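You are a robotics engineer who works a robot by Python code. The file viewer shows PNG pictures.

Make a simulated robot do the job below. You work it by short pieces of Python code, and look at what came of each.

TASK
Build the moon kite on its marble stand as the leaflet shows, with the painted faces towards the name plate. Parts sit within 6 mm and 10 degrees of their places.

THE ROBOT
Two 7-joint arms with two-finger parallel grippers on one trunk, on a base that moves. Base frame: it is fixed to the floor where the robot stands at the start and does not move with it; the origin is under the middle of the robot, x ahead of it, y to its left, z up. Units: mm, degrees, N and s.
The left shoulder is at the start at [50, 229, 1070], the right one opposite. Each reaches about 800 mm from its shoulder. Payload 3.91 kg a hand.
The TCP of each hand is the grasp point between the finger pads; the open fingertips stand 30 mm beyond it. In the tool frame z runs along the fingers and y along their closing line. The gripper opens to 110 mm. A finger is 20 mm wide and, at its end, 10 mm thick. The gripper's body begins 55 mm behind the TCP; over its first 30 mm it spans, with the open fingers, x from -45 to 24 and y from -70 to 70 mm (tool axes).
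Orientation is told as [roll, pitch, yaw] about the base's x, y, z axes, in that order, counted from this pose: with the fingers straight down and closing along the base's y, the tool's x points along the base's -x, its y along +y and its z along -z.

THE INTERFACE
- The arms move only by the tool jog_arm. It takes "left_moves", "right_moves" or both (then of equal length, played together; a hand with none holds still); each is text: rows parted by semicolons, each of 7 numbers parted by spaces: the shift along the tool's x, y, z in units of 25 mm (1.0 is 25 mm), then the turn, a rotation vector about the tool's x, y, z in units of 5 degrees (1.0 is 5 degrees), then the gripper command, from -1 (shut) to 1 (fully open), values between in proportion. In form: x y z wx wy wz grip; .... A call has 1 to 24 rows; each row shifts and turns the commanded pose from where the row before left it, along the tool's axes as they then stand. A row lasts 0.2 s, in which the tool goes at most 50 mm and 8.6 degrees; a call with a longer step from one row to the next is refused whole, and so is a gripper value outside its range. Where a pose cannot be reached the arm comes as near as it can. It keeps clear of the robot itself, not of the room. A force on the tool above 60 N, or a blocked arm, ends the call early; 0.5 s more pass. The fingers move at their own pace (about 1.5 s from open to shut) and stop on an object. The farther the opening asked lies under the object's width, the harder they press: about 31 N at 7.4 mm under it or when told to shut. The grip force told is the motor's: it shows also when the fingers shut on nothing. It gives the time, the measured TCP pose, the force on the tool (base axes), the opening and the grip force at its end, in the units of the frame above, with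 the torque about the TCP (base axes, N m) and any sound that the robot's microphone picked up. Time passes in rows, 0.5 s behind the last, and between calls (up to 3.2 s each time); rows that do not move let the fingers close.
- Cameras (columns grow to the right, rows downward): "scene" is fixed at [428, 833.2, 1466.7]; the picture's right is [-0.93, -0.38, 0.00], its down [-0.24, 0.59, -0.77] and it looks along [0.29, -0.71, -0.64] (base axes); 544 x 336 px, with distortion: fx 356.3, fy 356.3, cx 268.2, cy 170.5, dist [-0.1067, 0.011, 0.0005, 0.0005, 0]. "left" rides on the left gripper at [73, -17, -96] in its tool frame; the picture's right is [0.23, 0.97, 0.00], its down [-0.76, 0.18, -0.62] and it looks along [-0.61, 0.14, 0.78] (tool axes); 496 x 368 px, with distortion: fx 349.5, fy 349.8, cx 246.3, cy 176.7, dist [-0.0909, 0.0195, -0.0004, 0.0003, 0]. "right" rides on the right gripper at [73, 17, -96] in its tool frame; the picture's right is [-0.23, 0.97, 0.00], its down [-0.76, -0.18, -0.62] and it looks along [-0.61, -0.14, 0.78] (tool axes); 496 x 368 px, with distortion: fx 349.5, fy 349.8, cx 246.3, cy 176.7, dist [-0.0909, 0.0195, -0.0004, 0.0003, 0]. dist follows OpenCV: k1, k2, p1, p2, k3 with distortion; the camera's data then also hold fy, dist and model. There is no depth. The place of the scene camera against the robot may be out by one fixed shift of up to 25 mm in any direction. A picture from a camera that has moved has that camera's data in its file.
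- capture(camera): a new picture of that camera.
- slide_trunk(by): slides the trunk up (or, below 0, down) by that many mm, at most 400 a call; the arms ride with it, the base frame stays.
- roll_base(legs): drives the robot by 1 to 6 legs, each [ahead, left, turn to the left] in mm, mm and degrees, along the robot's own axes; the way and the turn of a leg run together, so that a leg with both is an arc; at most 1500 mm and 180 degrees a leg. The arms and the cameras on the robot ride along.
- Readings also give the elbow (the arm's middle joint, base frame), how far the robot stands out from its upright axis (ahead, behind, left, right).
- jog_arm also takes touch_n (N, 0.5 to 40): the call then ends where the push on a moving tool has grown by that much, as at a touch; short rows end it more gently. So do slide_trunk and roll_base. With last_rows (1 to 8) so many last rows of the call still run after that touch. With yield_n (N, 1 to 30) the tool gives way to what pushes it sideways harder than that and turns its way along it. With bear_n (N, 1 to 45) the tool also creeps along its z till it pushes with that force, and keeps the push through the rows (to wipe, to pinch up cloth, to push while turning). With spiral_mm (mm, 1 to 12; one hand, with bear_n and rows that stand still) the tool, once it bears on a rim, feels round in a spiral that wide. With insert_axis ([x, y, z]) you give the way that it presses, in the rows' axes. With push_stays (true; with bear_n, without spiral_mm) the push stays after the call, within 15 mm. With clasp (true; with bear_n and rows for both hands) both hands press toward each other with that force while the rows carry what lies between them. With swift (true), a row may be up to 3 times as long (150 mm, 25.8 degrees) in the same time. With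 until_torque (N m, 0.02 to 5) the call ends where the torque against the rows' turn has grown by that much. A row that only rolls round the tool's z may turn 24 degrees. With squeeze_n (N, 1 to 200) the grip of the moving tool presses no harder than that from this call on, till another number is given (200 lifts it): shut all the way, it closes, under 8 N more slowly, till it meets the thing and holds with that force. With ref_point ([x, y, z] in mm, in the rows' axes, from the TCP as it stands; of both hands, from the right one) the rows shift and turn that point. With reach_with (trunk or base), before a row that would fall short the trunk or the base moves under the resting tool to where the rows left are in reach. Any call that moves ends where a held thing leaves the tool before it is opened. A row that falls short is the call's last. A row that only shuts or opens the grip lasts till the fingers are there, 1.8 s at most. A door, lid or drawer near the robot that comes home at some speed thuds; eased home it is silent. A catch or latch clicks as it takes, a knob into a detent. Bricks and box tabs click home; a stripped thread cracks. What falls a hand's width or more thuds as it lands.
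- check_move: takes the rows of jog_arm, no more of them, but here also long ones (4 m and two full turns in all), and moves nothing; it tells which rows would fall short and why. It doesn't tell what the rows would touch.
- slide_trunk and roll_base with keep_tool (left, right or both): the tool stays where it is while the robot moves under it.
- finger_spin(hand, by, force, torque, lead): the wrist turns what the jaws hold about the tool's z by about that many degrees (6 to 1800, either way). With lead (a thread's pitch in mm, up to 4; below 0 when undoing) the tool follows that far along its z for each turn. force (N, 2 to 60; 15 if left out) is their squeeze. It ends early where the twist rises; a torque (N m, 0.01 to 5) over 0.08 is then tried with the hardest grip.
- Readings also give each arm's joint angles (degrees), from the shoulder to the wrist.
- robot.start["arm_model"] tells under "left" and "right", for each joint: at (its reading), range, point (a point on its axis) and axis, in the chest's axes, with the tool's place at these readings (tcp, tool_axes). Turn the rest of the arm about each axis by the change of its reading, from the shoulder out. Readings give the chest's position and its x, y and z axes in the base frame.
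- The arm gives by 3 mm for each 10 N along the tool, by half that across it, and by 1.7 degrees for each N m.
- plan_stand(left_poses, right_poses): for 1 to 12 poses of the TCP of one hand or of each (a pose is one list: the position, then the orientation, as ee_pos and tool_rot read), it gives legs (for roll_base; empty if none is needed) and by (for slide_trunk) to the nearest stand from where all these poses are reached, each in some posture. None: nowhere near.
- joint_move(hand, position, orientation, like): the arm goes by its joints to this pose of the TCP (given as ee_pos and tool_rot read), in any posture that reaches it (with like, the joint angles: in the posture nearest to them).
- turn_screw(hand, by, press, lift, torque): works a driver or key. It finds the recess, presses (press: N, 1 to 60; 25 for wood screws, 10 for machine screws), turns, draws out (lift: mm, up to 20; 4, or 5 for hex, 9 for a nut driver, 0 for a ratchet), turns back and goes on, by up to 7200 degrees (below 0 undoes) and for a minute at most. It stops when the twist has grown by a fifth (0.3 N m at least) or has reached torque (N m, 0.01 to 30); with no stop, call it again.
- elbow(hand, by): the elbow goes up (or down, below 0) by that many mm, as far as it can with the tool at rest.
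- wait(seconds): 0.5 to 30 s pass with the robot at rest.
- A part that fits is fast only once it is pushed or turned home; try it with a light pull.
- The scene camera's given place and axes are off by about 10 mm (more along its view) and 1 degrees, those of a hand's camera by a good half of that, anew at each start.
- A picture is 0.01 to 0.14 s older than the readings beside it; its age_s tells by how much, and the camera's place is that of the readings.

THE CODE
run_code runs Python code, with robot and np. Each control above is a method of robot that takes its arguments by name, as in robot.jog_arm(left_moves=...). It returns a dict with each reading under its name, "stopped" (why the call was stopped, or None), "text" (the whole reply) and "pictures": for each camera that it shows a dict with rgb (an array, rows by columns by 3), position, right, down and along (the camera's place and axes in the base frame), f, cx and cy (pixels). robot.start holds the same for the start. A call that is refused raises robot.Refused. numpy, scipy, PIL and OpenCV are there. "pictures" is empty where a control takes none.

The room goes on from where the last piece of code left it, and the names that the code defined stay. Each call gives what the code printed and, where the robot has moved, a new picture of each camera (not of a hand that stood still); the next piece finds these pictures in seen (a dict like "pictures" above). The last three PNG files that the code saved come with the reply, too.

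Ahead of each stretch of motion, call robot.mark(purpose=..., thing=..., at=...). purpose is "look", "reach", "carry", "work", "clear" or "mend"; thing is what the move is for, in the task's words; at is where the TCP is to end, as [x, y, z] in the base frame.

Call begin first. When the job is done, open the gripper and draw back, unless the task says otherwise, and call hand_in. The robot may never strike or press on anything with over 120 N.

Request:
begin()

```text
The code runs in /workdir/runs/start0.
time_s: 0.0
left_ee_pos: [410.7, 68.5, 1040.0]
left_tool_rot: [0.1, 0.0, 0.0]
left_force: [-0.9, 0.9, -0.6]
left_torque: [-0.02, 0.0, -0.01]
left_finger_gap: 110.0
left_gripper_force: 0.0
left_joint angles: [94.3, 22.6, -65.4, 99.2, 98.9, -115.2, 79.4]
left_elbow: [340.7, 330.6, 1097.6]
right_ee_pos: [346.4, -232.0, 979.2]
right_tool_rot: [0.0, -0.1, 0.0]
right_force: [-0.5, -0.1, -0.3]
right_torque: [0.0, 0.0, 0.01]
right_finger_gap: 109.8
right_gripper_force: 0.0
right_joint angles: [76.7, 56.2, -53.0, 126.0, -80.4, 115.2, -110.4]
right_elbow: [232.8, -476.4, 1039.1]
trunk travel left (down, up): [-290.0, 213.0]
robot x, y, heading: [0.2, -1.2, -0.2]
stands out: [456.0, 295.0, 398.0, 547.0]
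chest position: [-0.6, -0.5, 1070.3]
chest axes: [[1.0, 0.0, 0.0], [0.0, 1.0, 0.0], [0.0, 0.0, 1.0]]
at 0 s; pictures: scene, right, left
```

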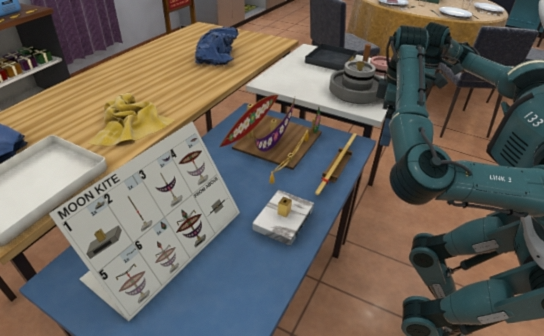

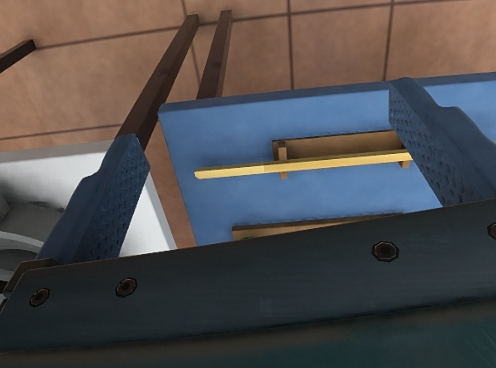

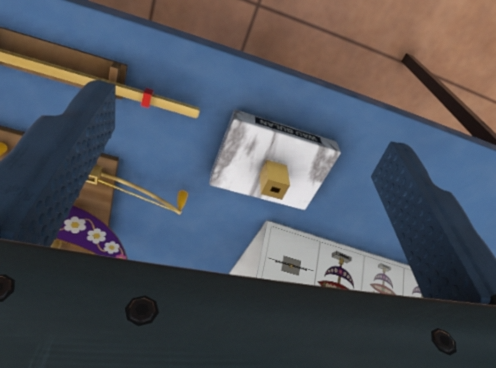

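```python
import cv2, numpy as np
from PIL import Image
print(robot.start.keys())
P=robot.start['pictures']
for k,v in P.items():
    print(k,{a:b for a,b in v.items() if a!='rgb'})
def crop(pic,x0,y0,x1,y1,s,name):
    rgb=pic['rgb'] if isinstance(pic,dict) else pic
    im=cv2.resize(np.ascontiguousarray(rgb[y0:y1,x0:x1]),None,fx=s,fy=s,interpolation=cv2.INTER_CUBIC)
    Image.fromarray(im).save(name)
crop(P['scene'],40,110,250,330,5,'a.png')
crop(P['scene'],205,80,385,260,6,'b.png')
crop(P['left'],0,0,496,368,2,'c.png')
print(robot.start['arm_model'])
```

```text
dict_keys(['stopped', 'text', 'time_s', 'left_ee_pos', 'left_tool_rot', 'left_force', 'left_torque', 'left_finger_gap', 'left_gripper_force', 'left_joint angles', 'left_elbow', 'right_ee_pos', 'right_tool_rot', 'right_force', 'right_torque', 'right_finger_gap', 'right_gripper_force', 'right_joint angles', 'right_elbow', 'trunk travel left (down, up)', 'robot x, y, heading', 'stands out', 'chest position', 'chest axes', 'pictures', 'arm_model'])
scene {'position': array([ 428. ,  833.2, 1466.7]), 'right': array([-0.9263, -0.3767,  0.    ]), 'down': array([-0.2396,  0.5894, -0.7715]), 'along': array([ 0.2906, -0.7147, -0.6362]), 'f': 356.3, 'cx': 268.2, 'cy': 170.5, 'fy': 356.3, 'dist': array([-0.1067,  0.011 ,  0.0005,  0.0005,  0.    ]), 'model': 'radial', 'age_s': 0.044}
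right {'position': array([ 274. , -212.5, 1074.1]), 'right': array([0.2267, 0.9739, 0.001 ]), 'down': array([ 0.7609, -0.1777,  0.6241]), 'along': array([ 0.608 , -0.1407, -0.7813]), 'f': 349.5, 'cx': 246.3, 'cy': 176.7, 'fy': 349.8, 'dist': array([-0.0909,  0.0195, -0.0004,  0.0003,  0.    ]), 'model': 'radial', 'age_s': 0.035}
left {'position': array([ 338.1,   52.5, 1136.1]), 'right': array([-2.281e-01,  9.736e-01,  4.000e-04]), 'down': array([0.7611, 0.1781, 0.6237]), 'along': array([ 0.6072,  0.1426, -0.7817]), 'f': 349.5, 'cx': 246.3, 'cy': 176.7, 'fy': 349.8, 'dist': array([-0.0909,  0.0195, -0.0004,  0.0003,  0.    ]), 'model': 'radial', 'age_s': 0.046}
{'left': {'at': [94.33, 22.64, -65.36, 99.2, 98.87, -115.17, 79.43], 'range': [[-66.0, 170.0], [-23.0, 147.0], [-147.0, 147.0], [2.0, 144.0], [-164.0, 164.0], [-115.0, 115.0], [-172.0, 172.0]], 'point': [[50.0, 164.6, 0.0], [50.0, 229.0, 0.0], [135.6, 264.8, 6.5], [341.7, 331.5, 30.5], [376.8, 251.0, 74.1], [410.7, 69.5, 160.8], [410.7, 69.5, 105.8]], 'axis': [[0.0, -1.0, 0.0], [-0.0755, 0.0, 0.9971], [-0.9203, -0.3849, -0.0697], [0.2286, -0.3848, -0.8943], [-0.1662, 0.8897, -0.4253], [-0.983, -0.1836, 0.0], [0.0, 0.0, 1.0]], 'slides': [False, False, False, False, False, False, False], 'tcp': [410.7, 69.5, -29.2], 'tool_axes': [[-1.0, -0.0001, 0.0], [-0.0001, 1.0, 0.0], [0.0, 0.0, -1.0]]}, 'right': {'at': [76.69, 56.16, -53.03, 126.03, -80.42, 115.16, -110.4], 'range': [[-66.0, 170.0], [-23.0, 147.0], [-147.0, 147.0], [2.0, 144.0], [-164.0, 164.0], [-115.0, 115.0], [-172.0, 172.0]], 'point': [[50.0, -164.6, 0.0], [50.0, -229.0, 0.0], [100.4, -306.2, -11.9], [233.7, -477.6, -31.1], [281.9, -404.4, 12.7], [346.3, -231.3, 99.5], [346.3, -231.3, 44.5]], 'axis': [[0.0, -1.0, 0.0], [-0.2302, 0.0, -0.9732], [0.5419, -0.8306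, -0.1282], [-0.3022, -0.3349, 0.8925], [0.3155, 0.8484, 0.4251], [-0.9373, 0.3486, -0.0001], [0.0, -0.0001, -1.0]], 'slides': [False, False, False, False, False, False, False], 'tcp': [346.3, -231.3, -90.5], 'tool_axes': [[-1.0, 0.0, 0.0], [0.0, 1.0, -0.0001], [0.0, -0.0001, -1.0]]}}
at 0 s; pictures: a.png, b.png, c.png
```

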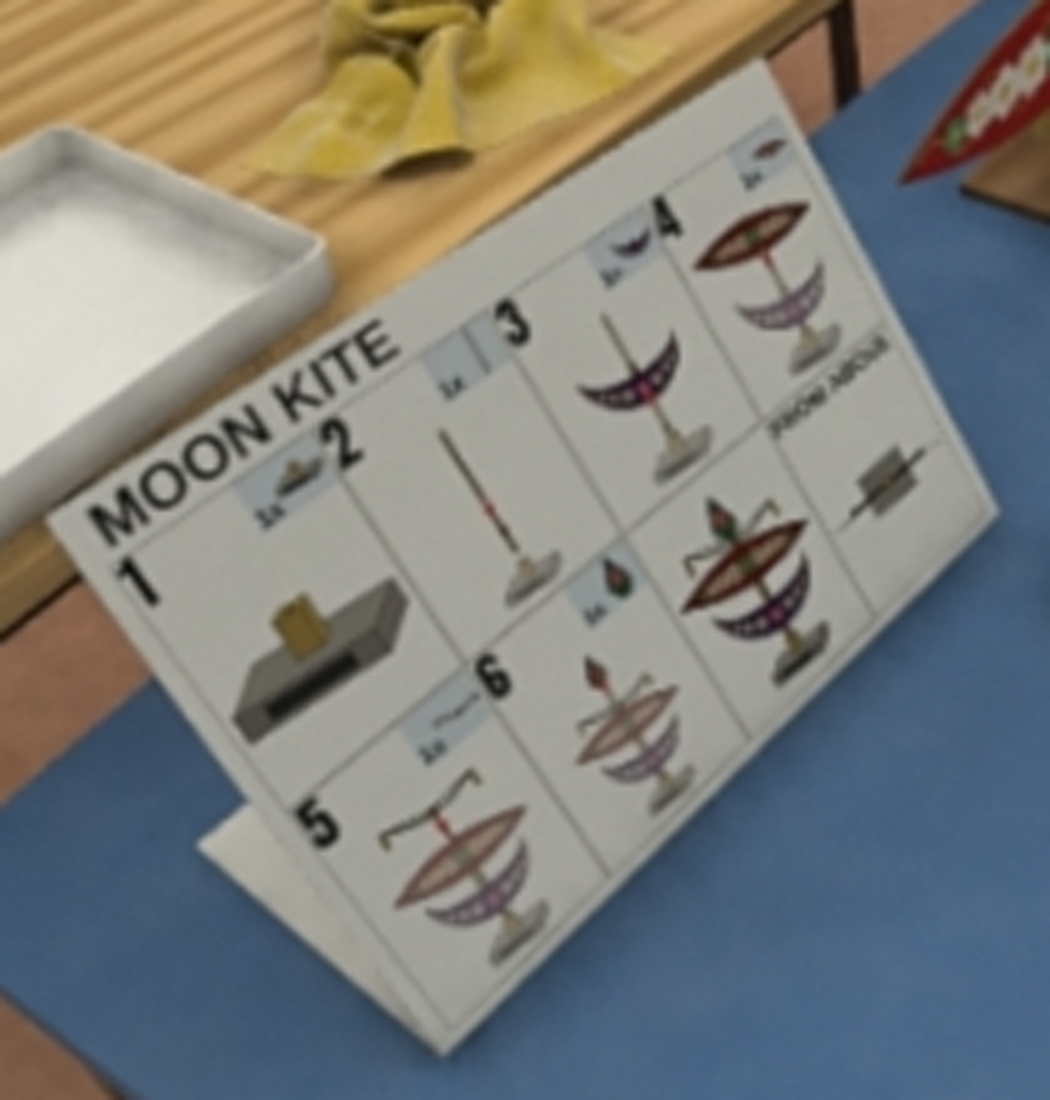

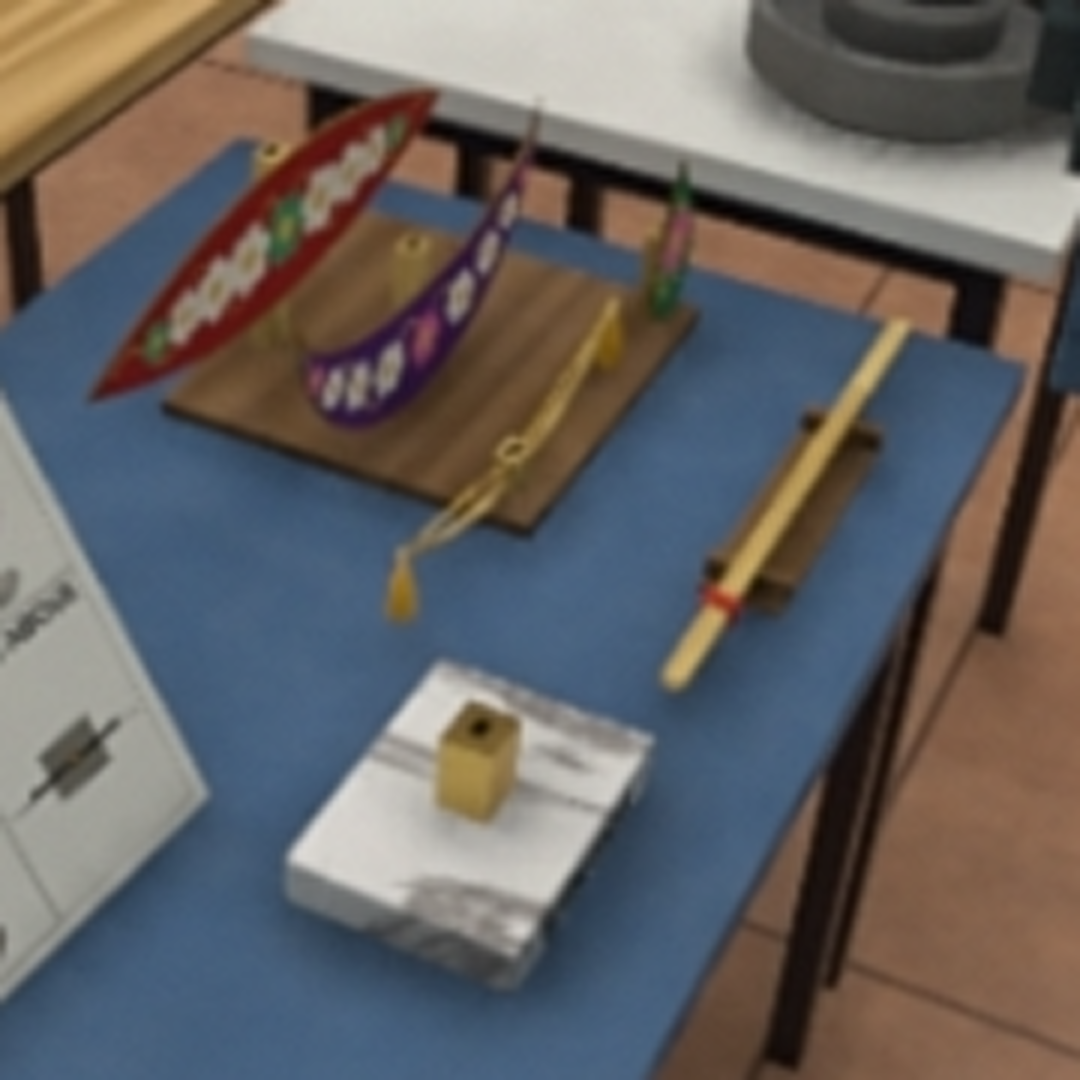

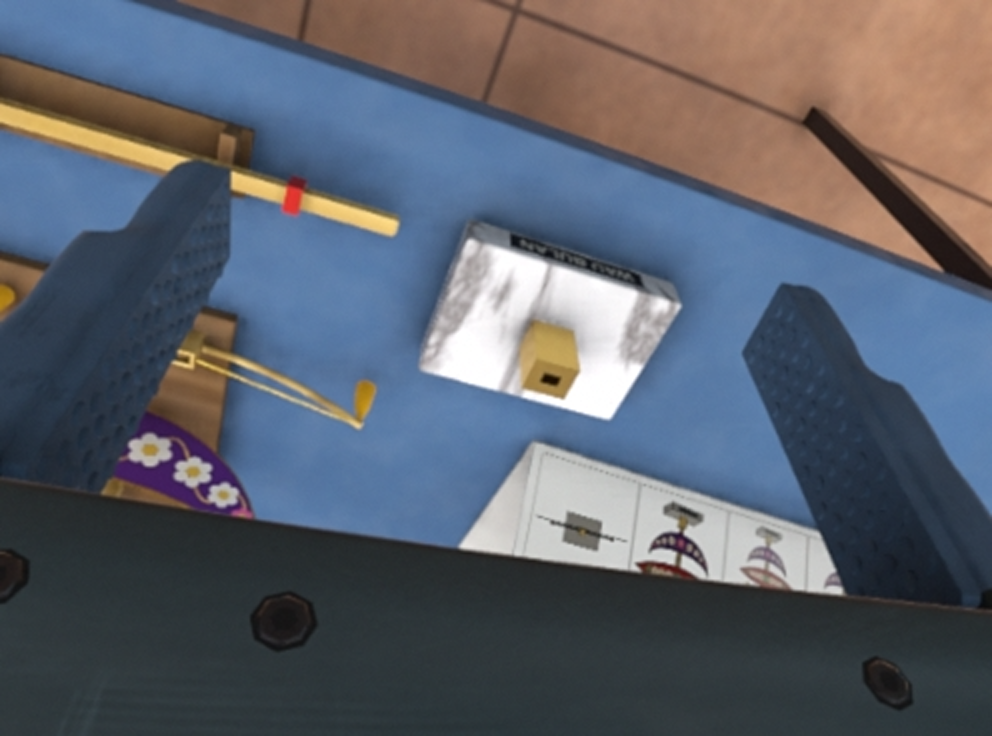

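```python
from scipy.spatial.transform import Rotation as Rot
def cap(cam,n=6):
    ps=[robot.capture(camera=cam) for i in range(n)]
    ps=[p['pictures'][cam] for p in ps]
    p=dict(ps[-1]); p['rgb']=np.clip(np.mean([q['rgb'].astype(float) for q in ps],0)+.5,0,255).astype(np.uint8)
    return p
def K(p): return np.array([[p['f'],0,p['cx']],[0,p.get('fy',p['f']),p['cy']],[0,0,1.]])
def RC(p):
    M=np.array([p['right'],p['down'],p['along']]).T
    u,s,vt=np.linalg.svd(M); return u@vt
def ray(p,uv):
    n=cv2.undistortPointsIter(np.array([[uv]],float),K(p),np.array(p['dist']),None,None,(3,50,1e-9))[0,0]
    d=RC(p)@np.array([n[0],n[1],1]); return np.array(p['position'],float),d/np.linalg.norm(d)
def proj(p,X):
    X=np.atleast_2d(np.array(X,float)); Xc=(X-p['position'])@RC(p)
    uv,_=cv2.projectPoints(Xc,np.zeros(3),np.zeros(3),K(p),np.array(p['dist'])); return uv[:,0]
def onpl(p,uv,val,ax=2):
    o,d=ray(p,uv); return o+d*(val-o[ax])/d[ax]
def tri(*obs):
    A=np.zeros((3,3));b=np.zeros(3);rs=[]
    for p,uv in obs:
        o,d=ray(p,uv);M=np.eye(3)-np.outer(d,d);A+=M;b+=M@o;rs.append((M,o))
    X=np.linalg.solve(A,b); return X.round(1),[round(float(np.linalg.norm(M@(X-o))),1) for M,o in rs]
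def zoom(pic,x0,y0,x1,y1,s,name,step=10,pts=None,gam=1.0):
    rgb=pic['rgb']
    im=cv2.resize(np.ascontiguousarray(rgb[y0:y1,x0:x1]),None,fx=s,fy=s,interpolation=cv2.INTER_CUBIC)
    if gam!=1: im=(255*(im/255.)**gam).astype(np.uint8)
    for x in range((x0//step+1)*step,x1,step):
        X=int((x-x0+.5)*s); cv2.line(im,(X,0),(X,8),(255,255,0),1); cv2.putText(im,str(x),(X-12,20),0,.38,(255,255,0),1)
        for y in range((y0//step+1)*step,y1,step):
            cv2.circle(im,(X,int((y-y0+.5)*s)),1,(0,255,255),-1)
    for y in range((y0//step+1)*step,y1,step):
        Y=int((y-y0+.5)*s); cv2.line(im,(0,Y),(8,Y),(255,255,0),1); cv2.putText(im,str(y),(10,Y+4),0,.38,(255,255,0),1)
    if pts is not None:
        for u,v in pts: cv2.drawMarker(im,(int((u-x0+.5)*s),int((v-y0+.5)*s)),(255,0,255),cv2.MARKER_CROSS,9,1)
    Image.fromarray(im).save(name)
S0=cap('scene',16);L0=cap('left',8);R0=cap('right',8)
zoom(S0,240,125,365,255,8,'a.png')
zoom(L0,120,70,360,230,5,'b.png')
zoom(R0,140,60,440,260,4,'c.png',20)
```

```text
at 0 s; pictures: a.png, b.png, c.png
```

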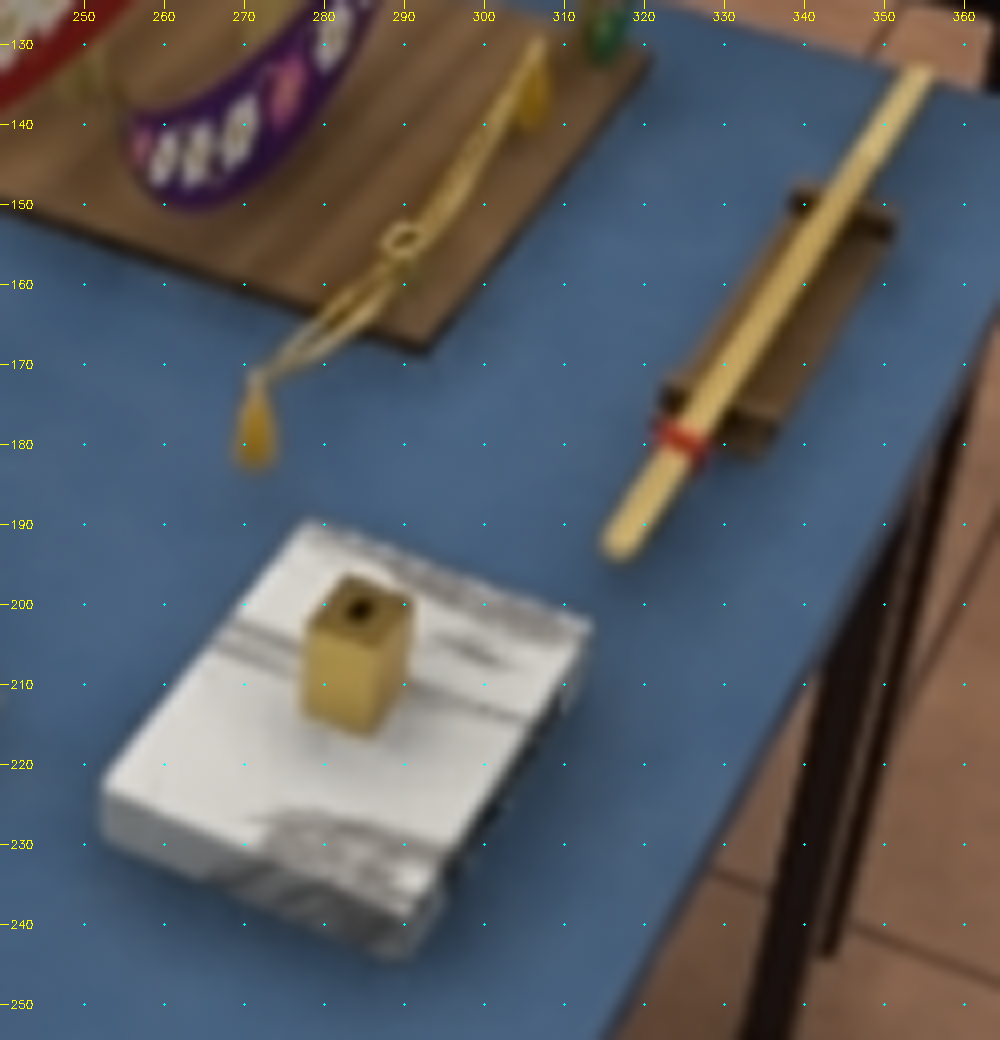

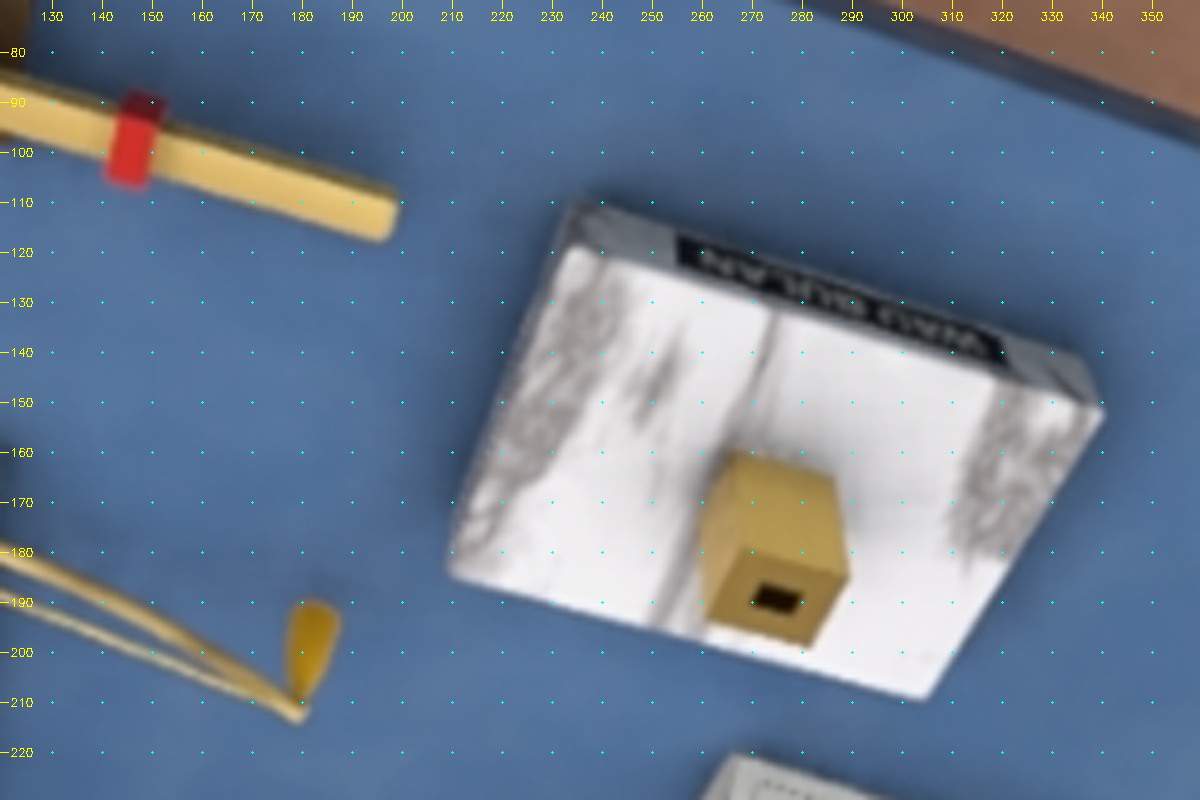

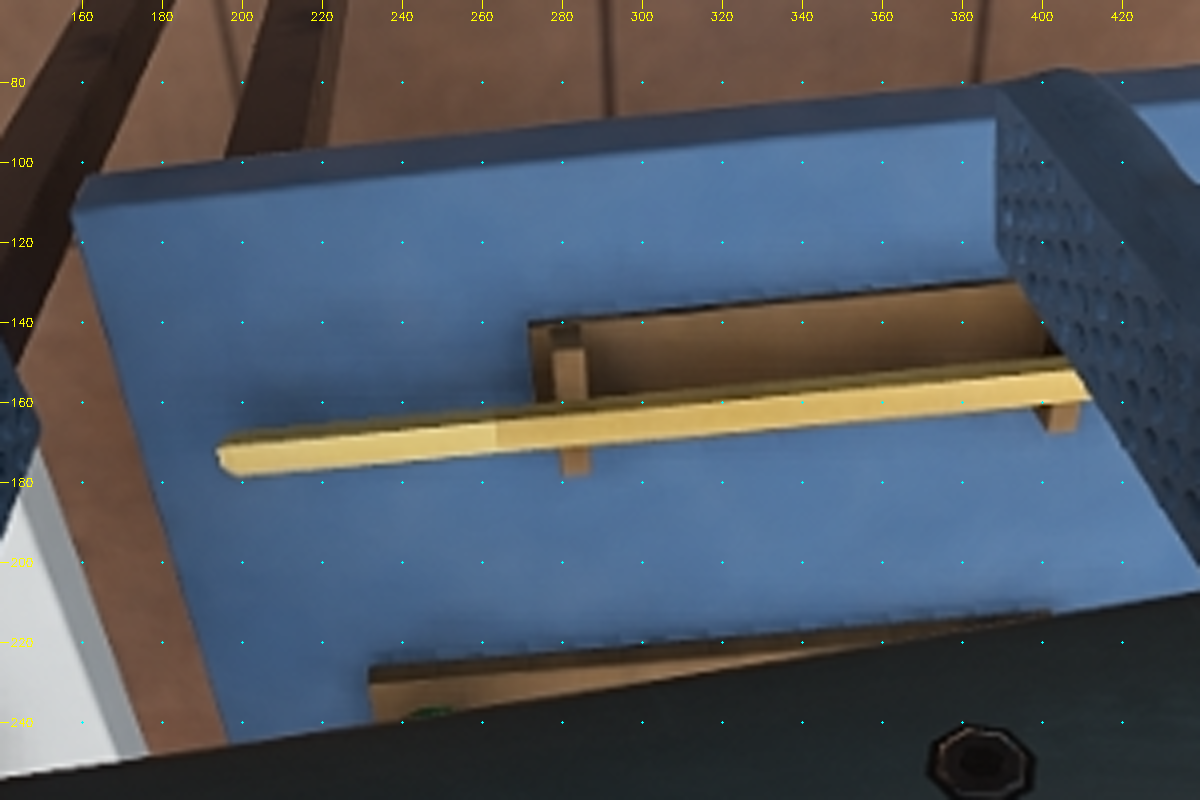

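```python
np.set_printoptions(suppress=True,precision=2,linewidth=150)
pairs={'hole':((284.4,200.7),(275,189.3)),'m_fr':((313.3,202.3),(233.5,118.5)),'m_br':((277.7,189.5),(209,184.5)),'m_bl':((252,223),(305,209.8)),'m_fl':((291,238),(340.5,151.5)),
'rodend':((316.7,192.3),(198.3,114)),'collar':((324.7,179.3),(146,100)),'bowtip':((271.5,171.5),(180,212.5)),'tassel':((271.2,182),(182.5,192.5)),'board_fl':((293,167.3),(118.5,159.5))}
for k,(a,b) in pairs.items(): print(k,tri((S0,a),(L0,b)))
pr={'rodtop':((355,133),(194,174)),'board_fr':((321,131.5),(231.7,230.3)),'tab':((375.5,141.5),(157.5,113))}
for k,(a,b) in pr.items(): print(k,tri((S0,a),(R0,b)))
zoom(S0,215,85,330,190,9,'a.png')
# rectify leaflet
src=np.float32([[49,213],[192.5,121.5],[239.5,212],[128.5,321]])
H=cv2.getPerspectiveTransform(src,np.float32([[0,0],[1400,0],[1400,1000],[0,1000]]))
Image.fromarray(cv2.warpPerspective(S0['rgb'],H,(1400,1000),flags=cv2.INTER_LANCZOS4)).save('b.png')
zoom(L0,250,220,430,310,7,'c.png')
```

```text
hole (array([646.6, 162.2, 768.8]), [8.6, 8.6])
m_fr (array([579.6,  86.7, 718. ]), [9.9, 9.9])
m_br (array([700.8,  73.5, 717.7]), [7.4, 7.4])
m_bl (array([713.6, 236.1, 725.1]), [8.5, 8.5])
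m_fl (array([592.8, 247. , 726.7]), [10.8, 10.8])
rodend (array([583.7,  38.7, 716.1]), [9.0, 9.0])
collar (array([578.5, -33.1, 713.7]), [8.0, 8.0])
bowtip (array([737.4,  37. , 751.2]), [6.2, 6.2])
tassel (array([738.7,  34.2, 704.2]), [6.9, 6.9])
board_fl (array([701.5, -74.3, 694.9]), [7.0, 7.0])
rodtop (array([ 544.7, -348.3,  708.7]), [5.7, 5.7])
board_fr (array([ 675.5, -330.4,  694.7]), [4.1, 4.1])
tab (array([ 462.7, -374.7,  674.7]), [5.6, 5.6])
at 0 s; pictures: a.png, b.png, c.png
```

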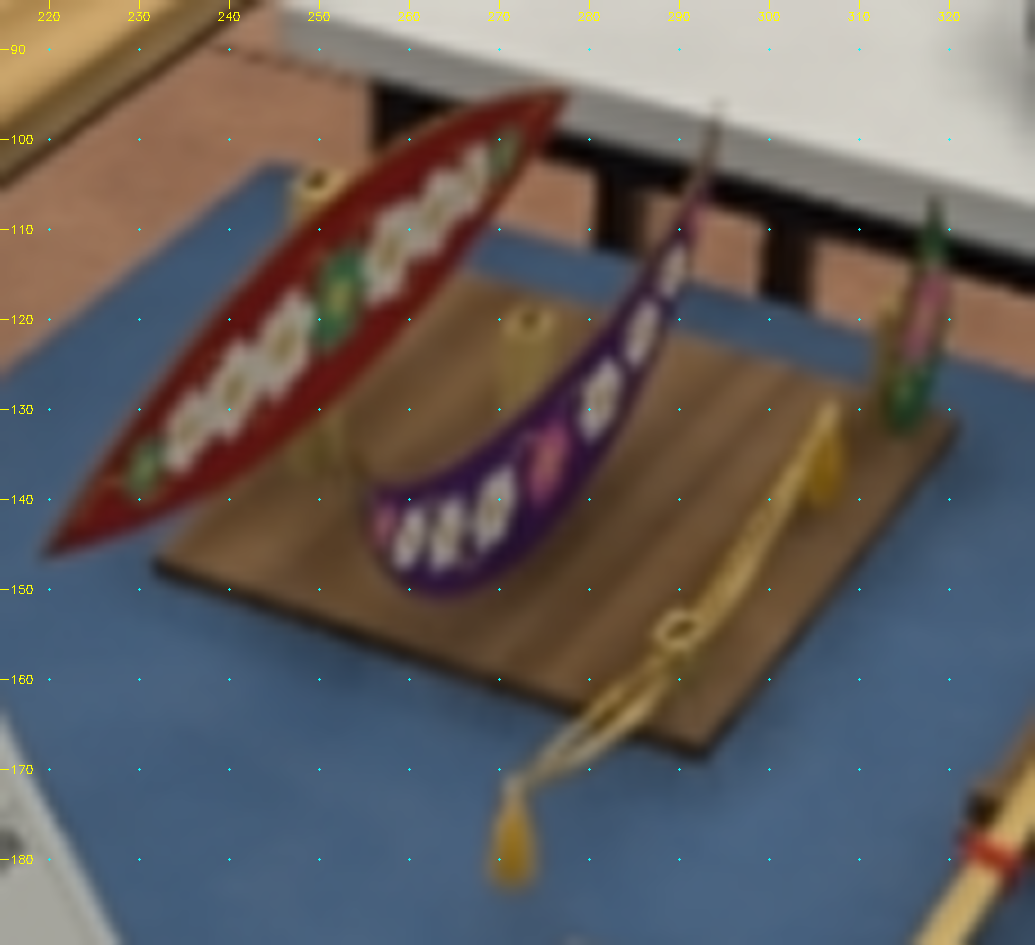

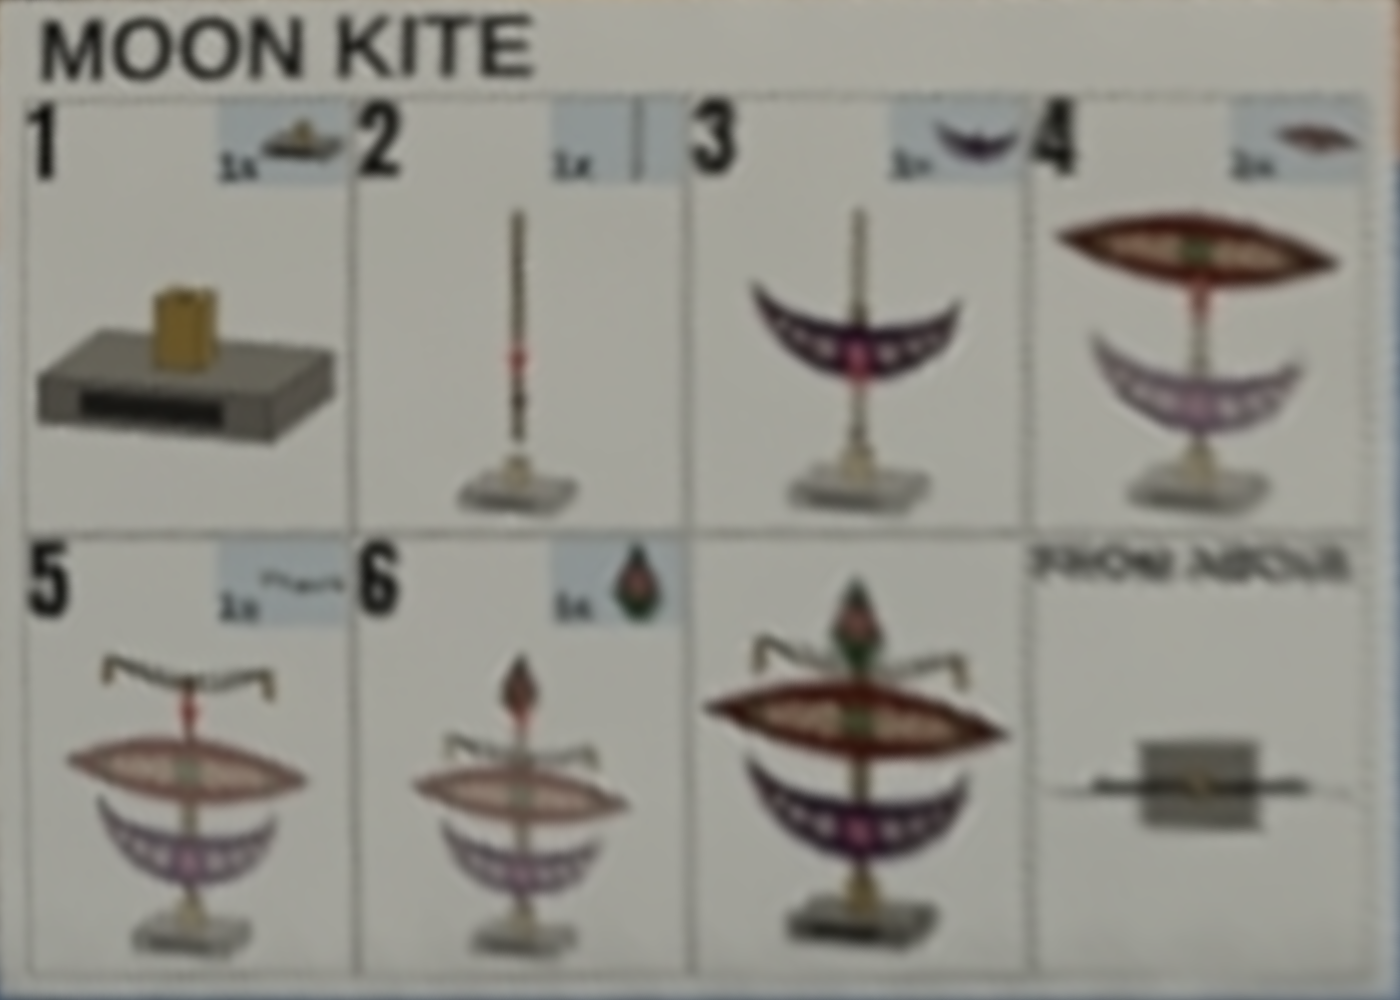

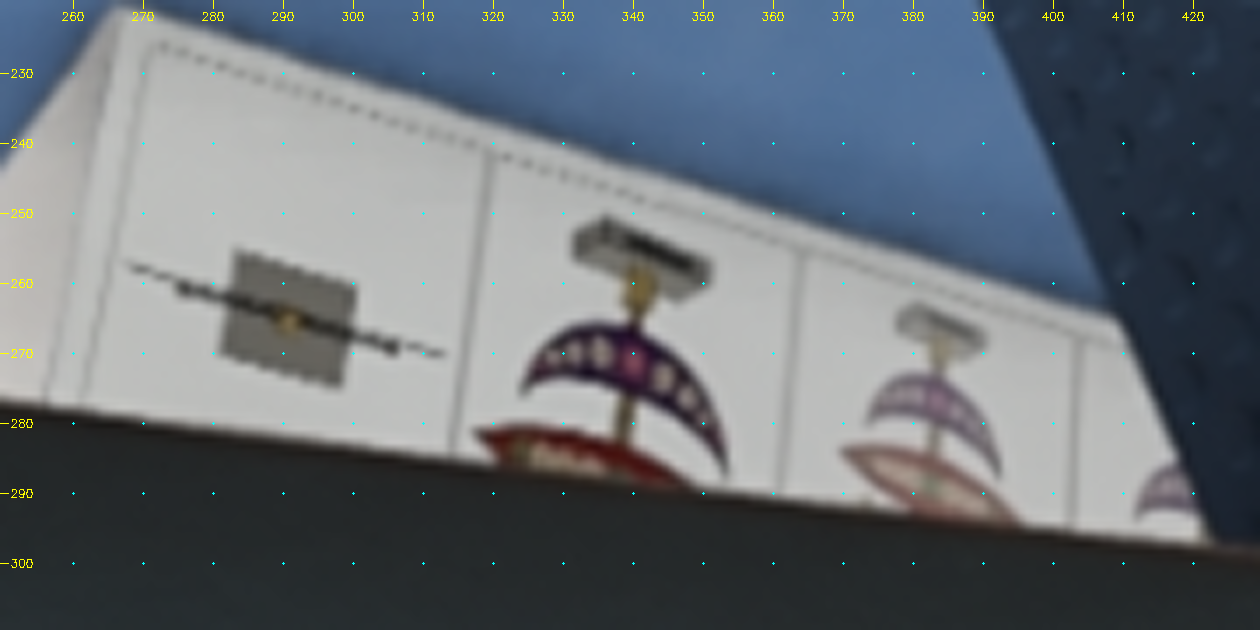

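```python
from scipy.optimize import least_squares
R0ref=np.diag([-1.,1,-1])
def Rtool(rpy): return Rot.from_euler('xyz',rpy,degrees=True).as_matrix()@R0ref
def rpy_of(R): return Rot.from_matrix(R@R0ref).as_euler('xyz',degrees=True)
S0['cam']='scene';L0['cam']='left';R0['cam']='right'
CAL={'scene':np.zeros(6),'left':np.zeros(6),'right':np.zeros(6)}
def corr(p,cal=None):
    c=(cal or CAL)[p['cam']]; R=RC(p); q=dict(p)
    q['position']=np.array(p['position'])+R@c[:3]; R2=R@Rot.from_rotvec(np.radians(c[3:])).as_matrix()
    q['right'],q['down'],q['along']=R2.T; return q
OBS={k:[(S0,a),(L0,b)] for k,(a,b) in pairs.items()}
OBS.update({k:[(S0,a),(R0,b)] for k,(a,b) in pr.items()})
def ba(extra=None,verbose=True):
    names=list(OBS); X0=[tri(*[(corr(p),uv) for p,uv in OBS[k]])[0] for k in names]
    cams=['scene','left','right']
    def un(x): return {c:x[6*i:6*i+6] for i,c in enumerate(cams)},{k:x[18+3*i:21+3*i] for i,k in enumerate(names)}
    def f(x):
        cal,X=un(x); r=[cal['scene']/[14,14,16,.7,.7,.7],cal['left']/[3.5,3.5,4,.4,.4,.4],cal['right']/[3.5,3.5,4,.4,.4,.4]]
        cache={}
        for k in names:
            for p,uv in OBS[k]:
                if id(p) not in cache: cache[id(p)]=corr(p,cal)
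                r.append((proj(cache[id(p)],X[k])[0]-uv)/0.6)
        if extra: r.append(extra(X,cal))
        return np.concatenate(r)
    s=least_squares(f,np.concatenate([CAL[c] for c in cams]+X0),loss='soft_l1',f_scale=2)
    cal,X=un(s.x); CAL.update(cal)
    if verbose:
        print(CAL)
        for k in names: print(k,X[k],[np.round(proj(corr(p),X[k])[0]-uv,1).tolist() for p,uv in OBS[k]])
    return X
def ex(X,cal):
    z=[X[k][2] for k in ('m_fr','m_br','m_bl','m_fl')]
    return np.r_[(np.array(z)-np.mean(z))/.2,(X['board_fl'][2]-X['board_fr'][2])/.3,(X['rodend'][2]-X['rodtop'][2])/1]
X=ba(ex)
Sc=corr(S0);Lc=corr(L0);Rc=corr(R0)
zb=X['board_fl'][2]
print('board bl',onpl(Sc,(231.5,147),zb),'wing foot',onpl(Sc,(250,135.5),zb),'finial foot',onpl(Sc,(314,131),zb))
zoom(S0,360,150,544,336,5,'a.png',20,gam=.7)
zoom(L0,0,130,140,260,8,'b.png',gam=.8)
```

```text
{'scene': array([ 13.77,   5.63, -11.25,   0.26,   0.41,  -0.45]), 'left': array([-1.2 ,  0.4 ,  2.05, -0.05, -0.18, -0.04]), 'right': array([ 0.45,  0.02, -1.47, -0.06,  0.02,  0.07])}
hole [630.41 158.09 777.76] [[0.1, 0.1], [-0.0, 0.1]]
m_fr [563.11  85.52 731.89] [[0.3, -0.0], [0.0, 0.1]]
m_br [681.31  72.69 731.89] [[0.2, -0.3], [0.1, 0.1]]
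m_bl [698.12 230.62 731.9 ] [[-0.1, -0.1], [0.0, -0.1]]
m_fl [579.46 241.84 731.92] [[-0.1, 0.5], [-0.2, -0.0]]
rodend [566.95  39.57 731.41] [[-0.1, 0.0], [-0.0, -0.0]]
collar [560.63 -28.09 733.33] [[-0.2, -0.2], [0.1, -0.1]]
bowtip [717.07  37.49 764.47] [[-0.0, -0.0], [0.0, -0.0]]
tassel [718.44  34.8  718.57] [[-0.0, -0.1], [0.0, -0.0]]
board_fl [679.34 -67.54 714.22] [[0.0, 0.2], [-0.1, 0.0]]
rodtop [ 522.35 -336.71  731.38] [[0.2, 0.3], [-0.0, 0.1]]
board_fr [ 650.97 -321.96  714.21] [[0.1, 0.1], [0.0, 0.1]]
tab [ 444.33 -360.7   701.73] [[-0.4, -0.5], [0.0, -0.2]]
board bl [925.14 -93.62 714.22] wing foot [ 894.14 -188.5   714.22] finial foot [ 677.89 -315.04  714.22]
at 0 s; pictures: a.png, b.png
```

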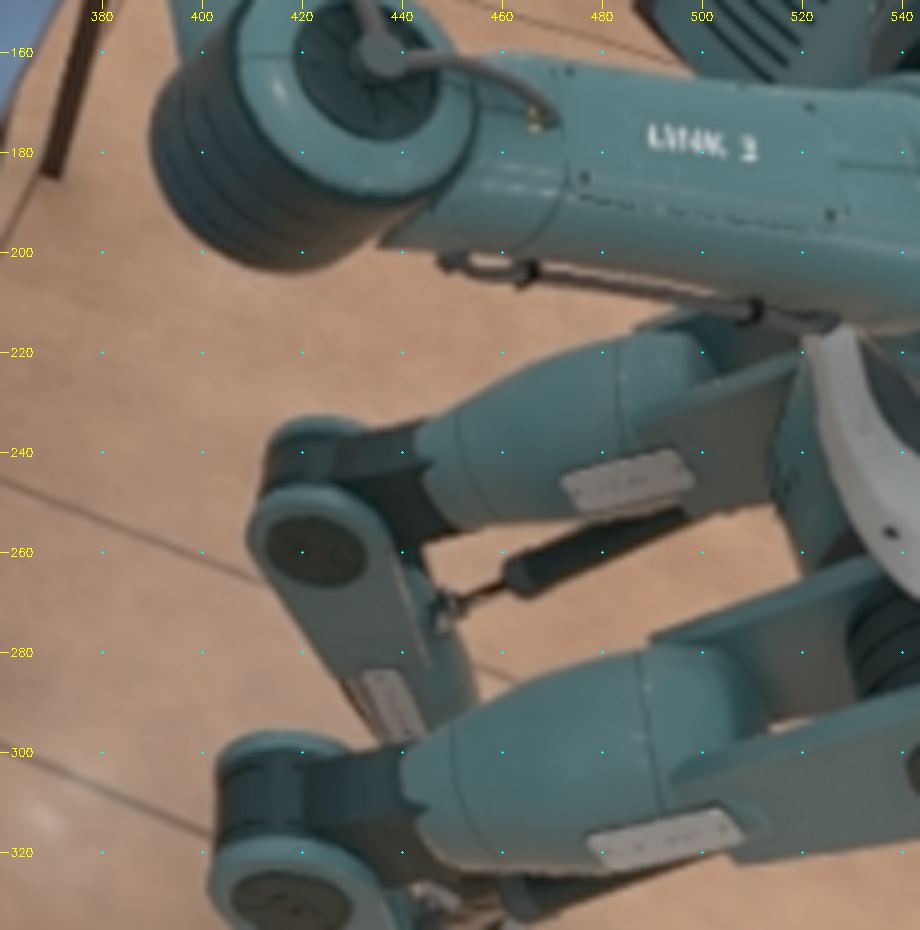

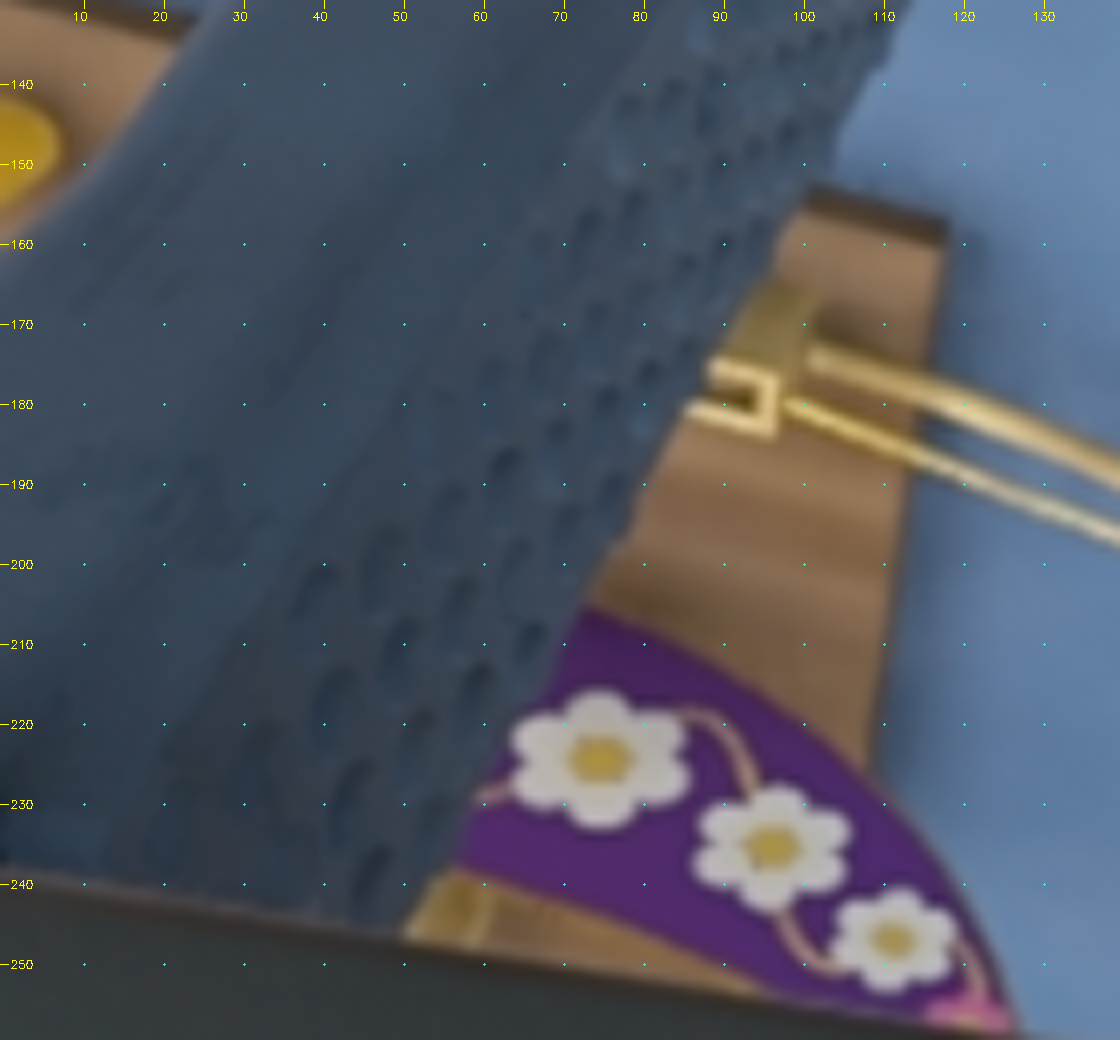

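```python
AM=robot.start['arm_model']
def fk(h,q):
    m=AM[h]; R=np.eye(3);t=np.zeros(3);pts=[];axs=[]
    for i in range(7):
        a=np.array(m['axis'][i]);p=np.array(m['point'][i])
        pts.append(R@p+t);axs.append(R@a)
        Ri=Rot.from_rotvec(a*np.radians(q[i]-m['at'][i])).as_matrix()
        t=R@(p-Ri@p)+t;R=R@Ri
    return R@np.array(m['tcp'])+t,R@np.array(m['tool_axes']).T,np.array(pts),np.array(axs)
def ik(h,p,R,q0,chest=(0,0,1070),yaw=0,it=60,mid=0.02):
    C=Rot.from_euler('z',yaw,degrees=True).as_matrix(); p=C.T@(np.array(p)-chest);R=C.T@R
    rg=np.array(AM[h]['range']);q=np.array(q0,float);c=rg.mean(1);w=(rg[:,1]-rg[:,0])/2
    for k in range(it):
        t,Rq,pts,axs=fk(h,q)
        e=np.r_[(p-t)/300,Rot.from_matrix(R@Rq.T).as_rotvec()]
        J=np.vstack([np.cross(axs,t-pts).T/300,axs.T])
        act=np.ones(7)
        for _ in range(3):
            Ja=J*act;Ji=Ja.T@np.linalg.inv(Ja@Ja.T+1e-3*np.eye(6))
            dq=Ji@e+(np.eye(7)-Ji@Ja)@(act*-mid*((q-c)/w)**5)*(k<it-8)
            bad=((q<=rg[:,0]+1e-6)&(dq<0))|((q>=rg[:,1]-1e-6)&(dq>0))
            if not bad.any():break
            act[bad]=0
        dq*=min(1,.3/(np.abs(dq).max()+1e-9));q=np.clip(q+np.degrees(dq),rg[:,0],rg[:,1])
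    t,Rq,pts,axs=fk(h,q)
    return q,np.linalg.norm(p-t),np.degrees(Rot.from_matrix(R@Rq.T).magnitude()),pts@C.T+chest
YAW=-6.3
def Rz(a): return Rot.from_euler('z',a,degrees=True).as_matrix()
def Rfwd(pitch,yaw=YAW,up=True):
    a=np.radians(pitch);z=np.array([np.cos(a),0,-np.sin(a)]);x=np.array([np.sin(a),0,np.cos(a)])*(1 if up else -1)
    return Rz(yaw)@np.array([x,np.cross(z,x),z]).T
Rlie=Rz(YAW)@Rot.from_euler('x',90,degrees=True).as_matrix()@Rz(-YAW)   # upright -> lying (top towards -y)
print(Rlie@[0,0,1])
def interp(p0,R0_,p1,R1,n):
    rv=Rot.from_matrix(R1@R0_.T).as_rotvec()
    return [(np.array(p0)+(np.array(p1)-p0)*s,Rot.from_rotvec(rv*s).as_matrix()@R0_) for s in np.arange(1,n+1)/n]
def sim(h,q,way,chest=(0,0,1070),yaw=0,n=8):
    C=Rz(yaw);t,R,_,_=fk(h,q);p=C@t+chest;R=C@R
    for p1,R1 in way:
        m=0;ma=0
        for pp,RR in interp(p,R,p1,R1,n):
            q,e,ea,pts=ik(h,pp,RR,q,chest,yaw,it=25,mid=.1);m=max(m,e);ma=max(ma,ea)
        print(h,np.round(p1),'q',q.round(),'err %.1f %.1f'%(m,ma),'elb',pts[3].round(),'wr',pts[5].round());p,R=np.array(p1,float),R1
    return q
qR=robot.start['right_joint angles'];qL=robot.start['left_joint angles']
for ch in [(0,0,1070),(150,0,1070),(170,60,1120)]:
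  print(ch)
  for h,q in (('right',qR),('left',qL)):
    sim(h,q,[((550,-110,830),Rlie@Rfwd(25)),((550,-110,740),Rlie@Rfwd(25)),((630,158,960),Rfwd(25)),((790,-160,830),Rfwd(25)),((630,158,1230),Rfwd(25)),((880,-190,850),Rfwd(25))],ch)
print(tri((Sc,(268.8,140.7)),(Lc,(74.6,224.4))),tri((Sc,(264,143.7)),(Lc,(96,235.3))),tri((Sc,(289.7,154.3)),(Lc,(90.5,178.7))))
for nm,uv,x in (('cres top',(273.3,120),803),('wing top',(249.8,104.5),894),('wing L',(219.3,146),905),('wing R',(277.8,95),860),('fin top',(318.5,106),672),('fin sl',(314,117),680)): print(nm,onpl(Sc,uv,x,0))
```

```text
[-0.11 -0.99  0.  ]
(0, 0, 1070)
right [ 550 -110  830] q [ 110.   -1. -147.  109. -164.   83. -122.] err 72.5 20.1 elb [ 347. -210. 1160.] wr [350. -54. 903.]
right [ 550 -110  740] q [  96.   -4. -147.   97. -164.   83. -125.] err 82.6 25.1 elb [ 359. -198. 1087.] wr [359. -35. 834.]
right [630 158 960] q [ 145.  -23. -147.   99. -146.   31. -172.] err 109.6 33.7 elb [ 226.  -98. 1290.] wr [ 379.   41. 1072.]
right [ 790 -160  830] q [  91.   -0. -147.   54. -164.   41. -172.] err 168.9 50.9 elb [ 360. -218. 1061.] wr [557. -91. 872.]
right [ 630  158 1230] q [ 170.  -23. -147.   97. -152.   15. -172.] err 147.4 48.7 elb [ 115.  -98. 1344.] wr [ 349.   45. 1220.]
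right [ 880 -190  850] q [  82.    0. -147.   19. -164.    9. -172.] err 198.8 55.0 elb [ 355. -219. 1011.] wr [ 634. -178.  908.]
left [ 550 -110  830] q [ 29. -23. -54.  61. -76. -75. 172.] err 13.7 2.6 elb [198.  93. 833.] wr [ 363. -158.  843.]
left [ 550 -110  740] q [ 21. -23. -46.  59. -83. -66. 172.] err 42.6 8.9 elb [162.  95. 813.] wr [ 353. -136.  793.]
left [630 158 960] q [ 36. -20.   8. 102.  -9. -72. 163.] err 31.6 7.4 elb [237. 124. 845.] wr [ 459.  177. 1040.]
left [ 790 -160  830] q [  74.  -23.  147.    2. -139.   -5.  172.] err 91.9 16.9 elb [324. 118. 975.] wr [591.  -4. 908.]
left [ 630  158 1230] q [ 151.  -23.  147.   74. -101.  -42.  129.] err 86.9 15.3 elb [ 207.  118. 1314.] wr [ 490.  219. 1333.]
left [ 880 -190  850] q [  77.  -23.  147.    2. -139.   -7.  172.] err 165.0 17.3 elb [329. 118. 991.] wr [599.  -4. 939.]
(150, 0, 1070)
right [ 550 -110  830] q [ 107.  -10. -147.  135. -164.  115. -112.] err 74.7 13.4 elb [ 495. -163. 1140.] wr [343. -76. 896.]
right [ 550 -110  740] q [  93.  -11. -147.  122. -164.  114. -116.] err 96.1 19.8 elb [ 503. -160. 1068.] wr [348. -45. 838.]
right [630 158 960] q [ 152.  -23. -145.  116. -150.   38. -172.] err 94.4 26.4 elb [ 347.  -97. 1310.] wr [ 470.    5. 1056.]
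right [ 790 -160  830] q [ 114.   13. -147.  113. -164.   66. -172.] err 167.7 44.4 elb [ 486. -290. 1176.] wr [ 527. -116.  934.]
right [ 630  158 1230] q [ 170.  -23. -147.   97. -155.    9. -172.] err 168.1 33.6 elb [ 265.  -98. 1344.] wr [ 500.   47. 1224.]
right [ 880 -190  850] q [ 109.   14. -147.   91. -164.   52. -172.] err 173.8 49.8 elb [ 493. -292. 1152.] wr [ 625. -137.  931.]
left [ 550 -110  830] q [ 13. -19. -69.  79. -84. -90. 169.] err 0.0 0.0 elb [272. 111. 792.] wr [ 370. -171.  830.]
left [ 550 -110  740] q [ -1. -16. -55.  68. -98. -78. 172.] err 64.0 16.3 elb [207. 126. 777.] wr [ 361. -125.  714.]
left [630 158 960] q [ 15. -21.  -4. 136. -10. -86. 165.] err 67.8 16.0 elb [295. 119. 795.] wr [ 459.  177. 1040.]
left [ 790 -160  830] q [ 31. -23. -14.  67.  -4. -34. 172.] err 70.8 20.6 elb [363. 103. 837.] wr [637. -11. 885.]
left [ 630  158 1230] q [  71.  -23.    4.  116.  -20. -115.  165.] err 63.3 18.0 elb [477. 109. 997.] wr [ 477.  172. 1291.]
left [ 880 -190  850] q [ 74. -23. -87.   2.  95.  -7. 172.] err 89.2 20.1 elb [467.  89. 992.] wr [735. -19. 913.]
(170, 60, 1120)
right [ 550 -110  830] q [ 101.   -5. -147.  135. -164.  115. -115.] err 110.8 20.9 elb [ 526. -133. 1161.] wr [359. -26. 935.]
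right [ 550 -110  740] q [  86.   -5. -147.  120. -164.  115. -117.] err 125.9 27.7 elb [ 526. -129. 1082.] wr [363.   5. 867.]
right [630 158 960] q [ 144.  -23. -147.  122. -148.   52. -172.] err 101.9 21.7 elb [ 400.  -38. 1337.] wr [ 465.   40. 1054.]
right [ 790 -160  830] q [  92.    2. -147.   93. -164.   84. -172.] err 182.1 43.2 elb [ 531. -166. 1112.] wr [545.  -3. 861.]
right [ 630  158 1230] q [ 170.  -23. -147.  111. -149.   24. -172.] err 181.6 30.3 elb [ 285.  -38. 1394.] wr [ 497.   71. 1211.]
right [ 880 -190  850] q [  90.    5. -147.   70. -164.   61. -172.] err 176.3 49.8 elb [ 530. -186. 1106.] wr [665. -47. 876.]
left [ 550 -110  830] q [ 19. -23. -81.  66. -73. -99. 172.] err 25.2 7.1 elb [315. 150. 859.] wr [ 365. -146.  847.]
left [ 550 -110  740] q [ 12. -23. -74.  61. -77. -91. 172.] err 52.9 14.3 elb [284. 150. 850.] wr [ 364. -137.  810.]
left [630 158 960] q [ -0. -23. -17. 134. -20. -72. 171.] err 69.7 21.9 elb [238. 163. 837.] wr [ 459.  177. 1040.]
left [ 790 -160  830] q [ 30. -23. -19.  56.   2. -22. 172.] err 87.1 25.1 elb [379. 162. 885.] wr [644.  20. 878.]
left [ 630  158 1230] q [  58.  -23.   -9.  124.  -20. -115.  172.] err 79.0 22.4 elb [472. 165. 988.] wr [ 473.  186. 1288.]
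left [ 880 -190  850] q [ 60. -23. -70.  32. 164.  41.  79.] err 91.6 24.6 elb [465. 150. 988.] wr [654. -78. 936.]
(array([ 792. , -125.9,  757. ]), [0.1, 0.1]) (array([794.7, -87.7, 768.7]), [0.5, 0.5]) (array([ 704.7, -101.9,  739.2]), [0.0, 0.0])
cres top [ 803.   -194.73  800.93]
wing top [ 894.   -192.88  845.28]
wing L [905.    23.95 801.04]
wing R [ 860.   -389.99  796.84]
fin top [ 672.   -320.19  823.26]
fin sl [ 680.   -299.84  785.08]
at 0 s; pictures: none, as the robot has not moved
```

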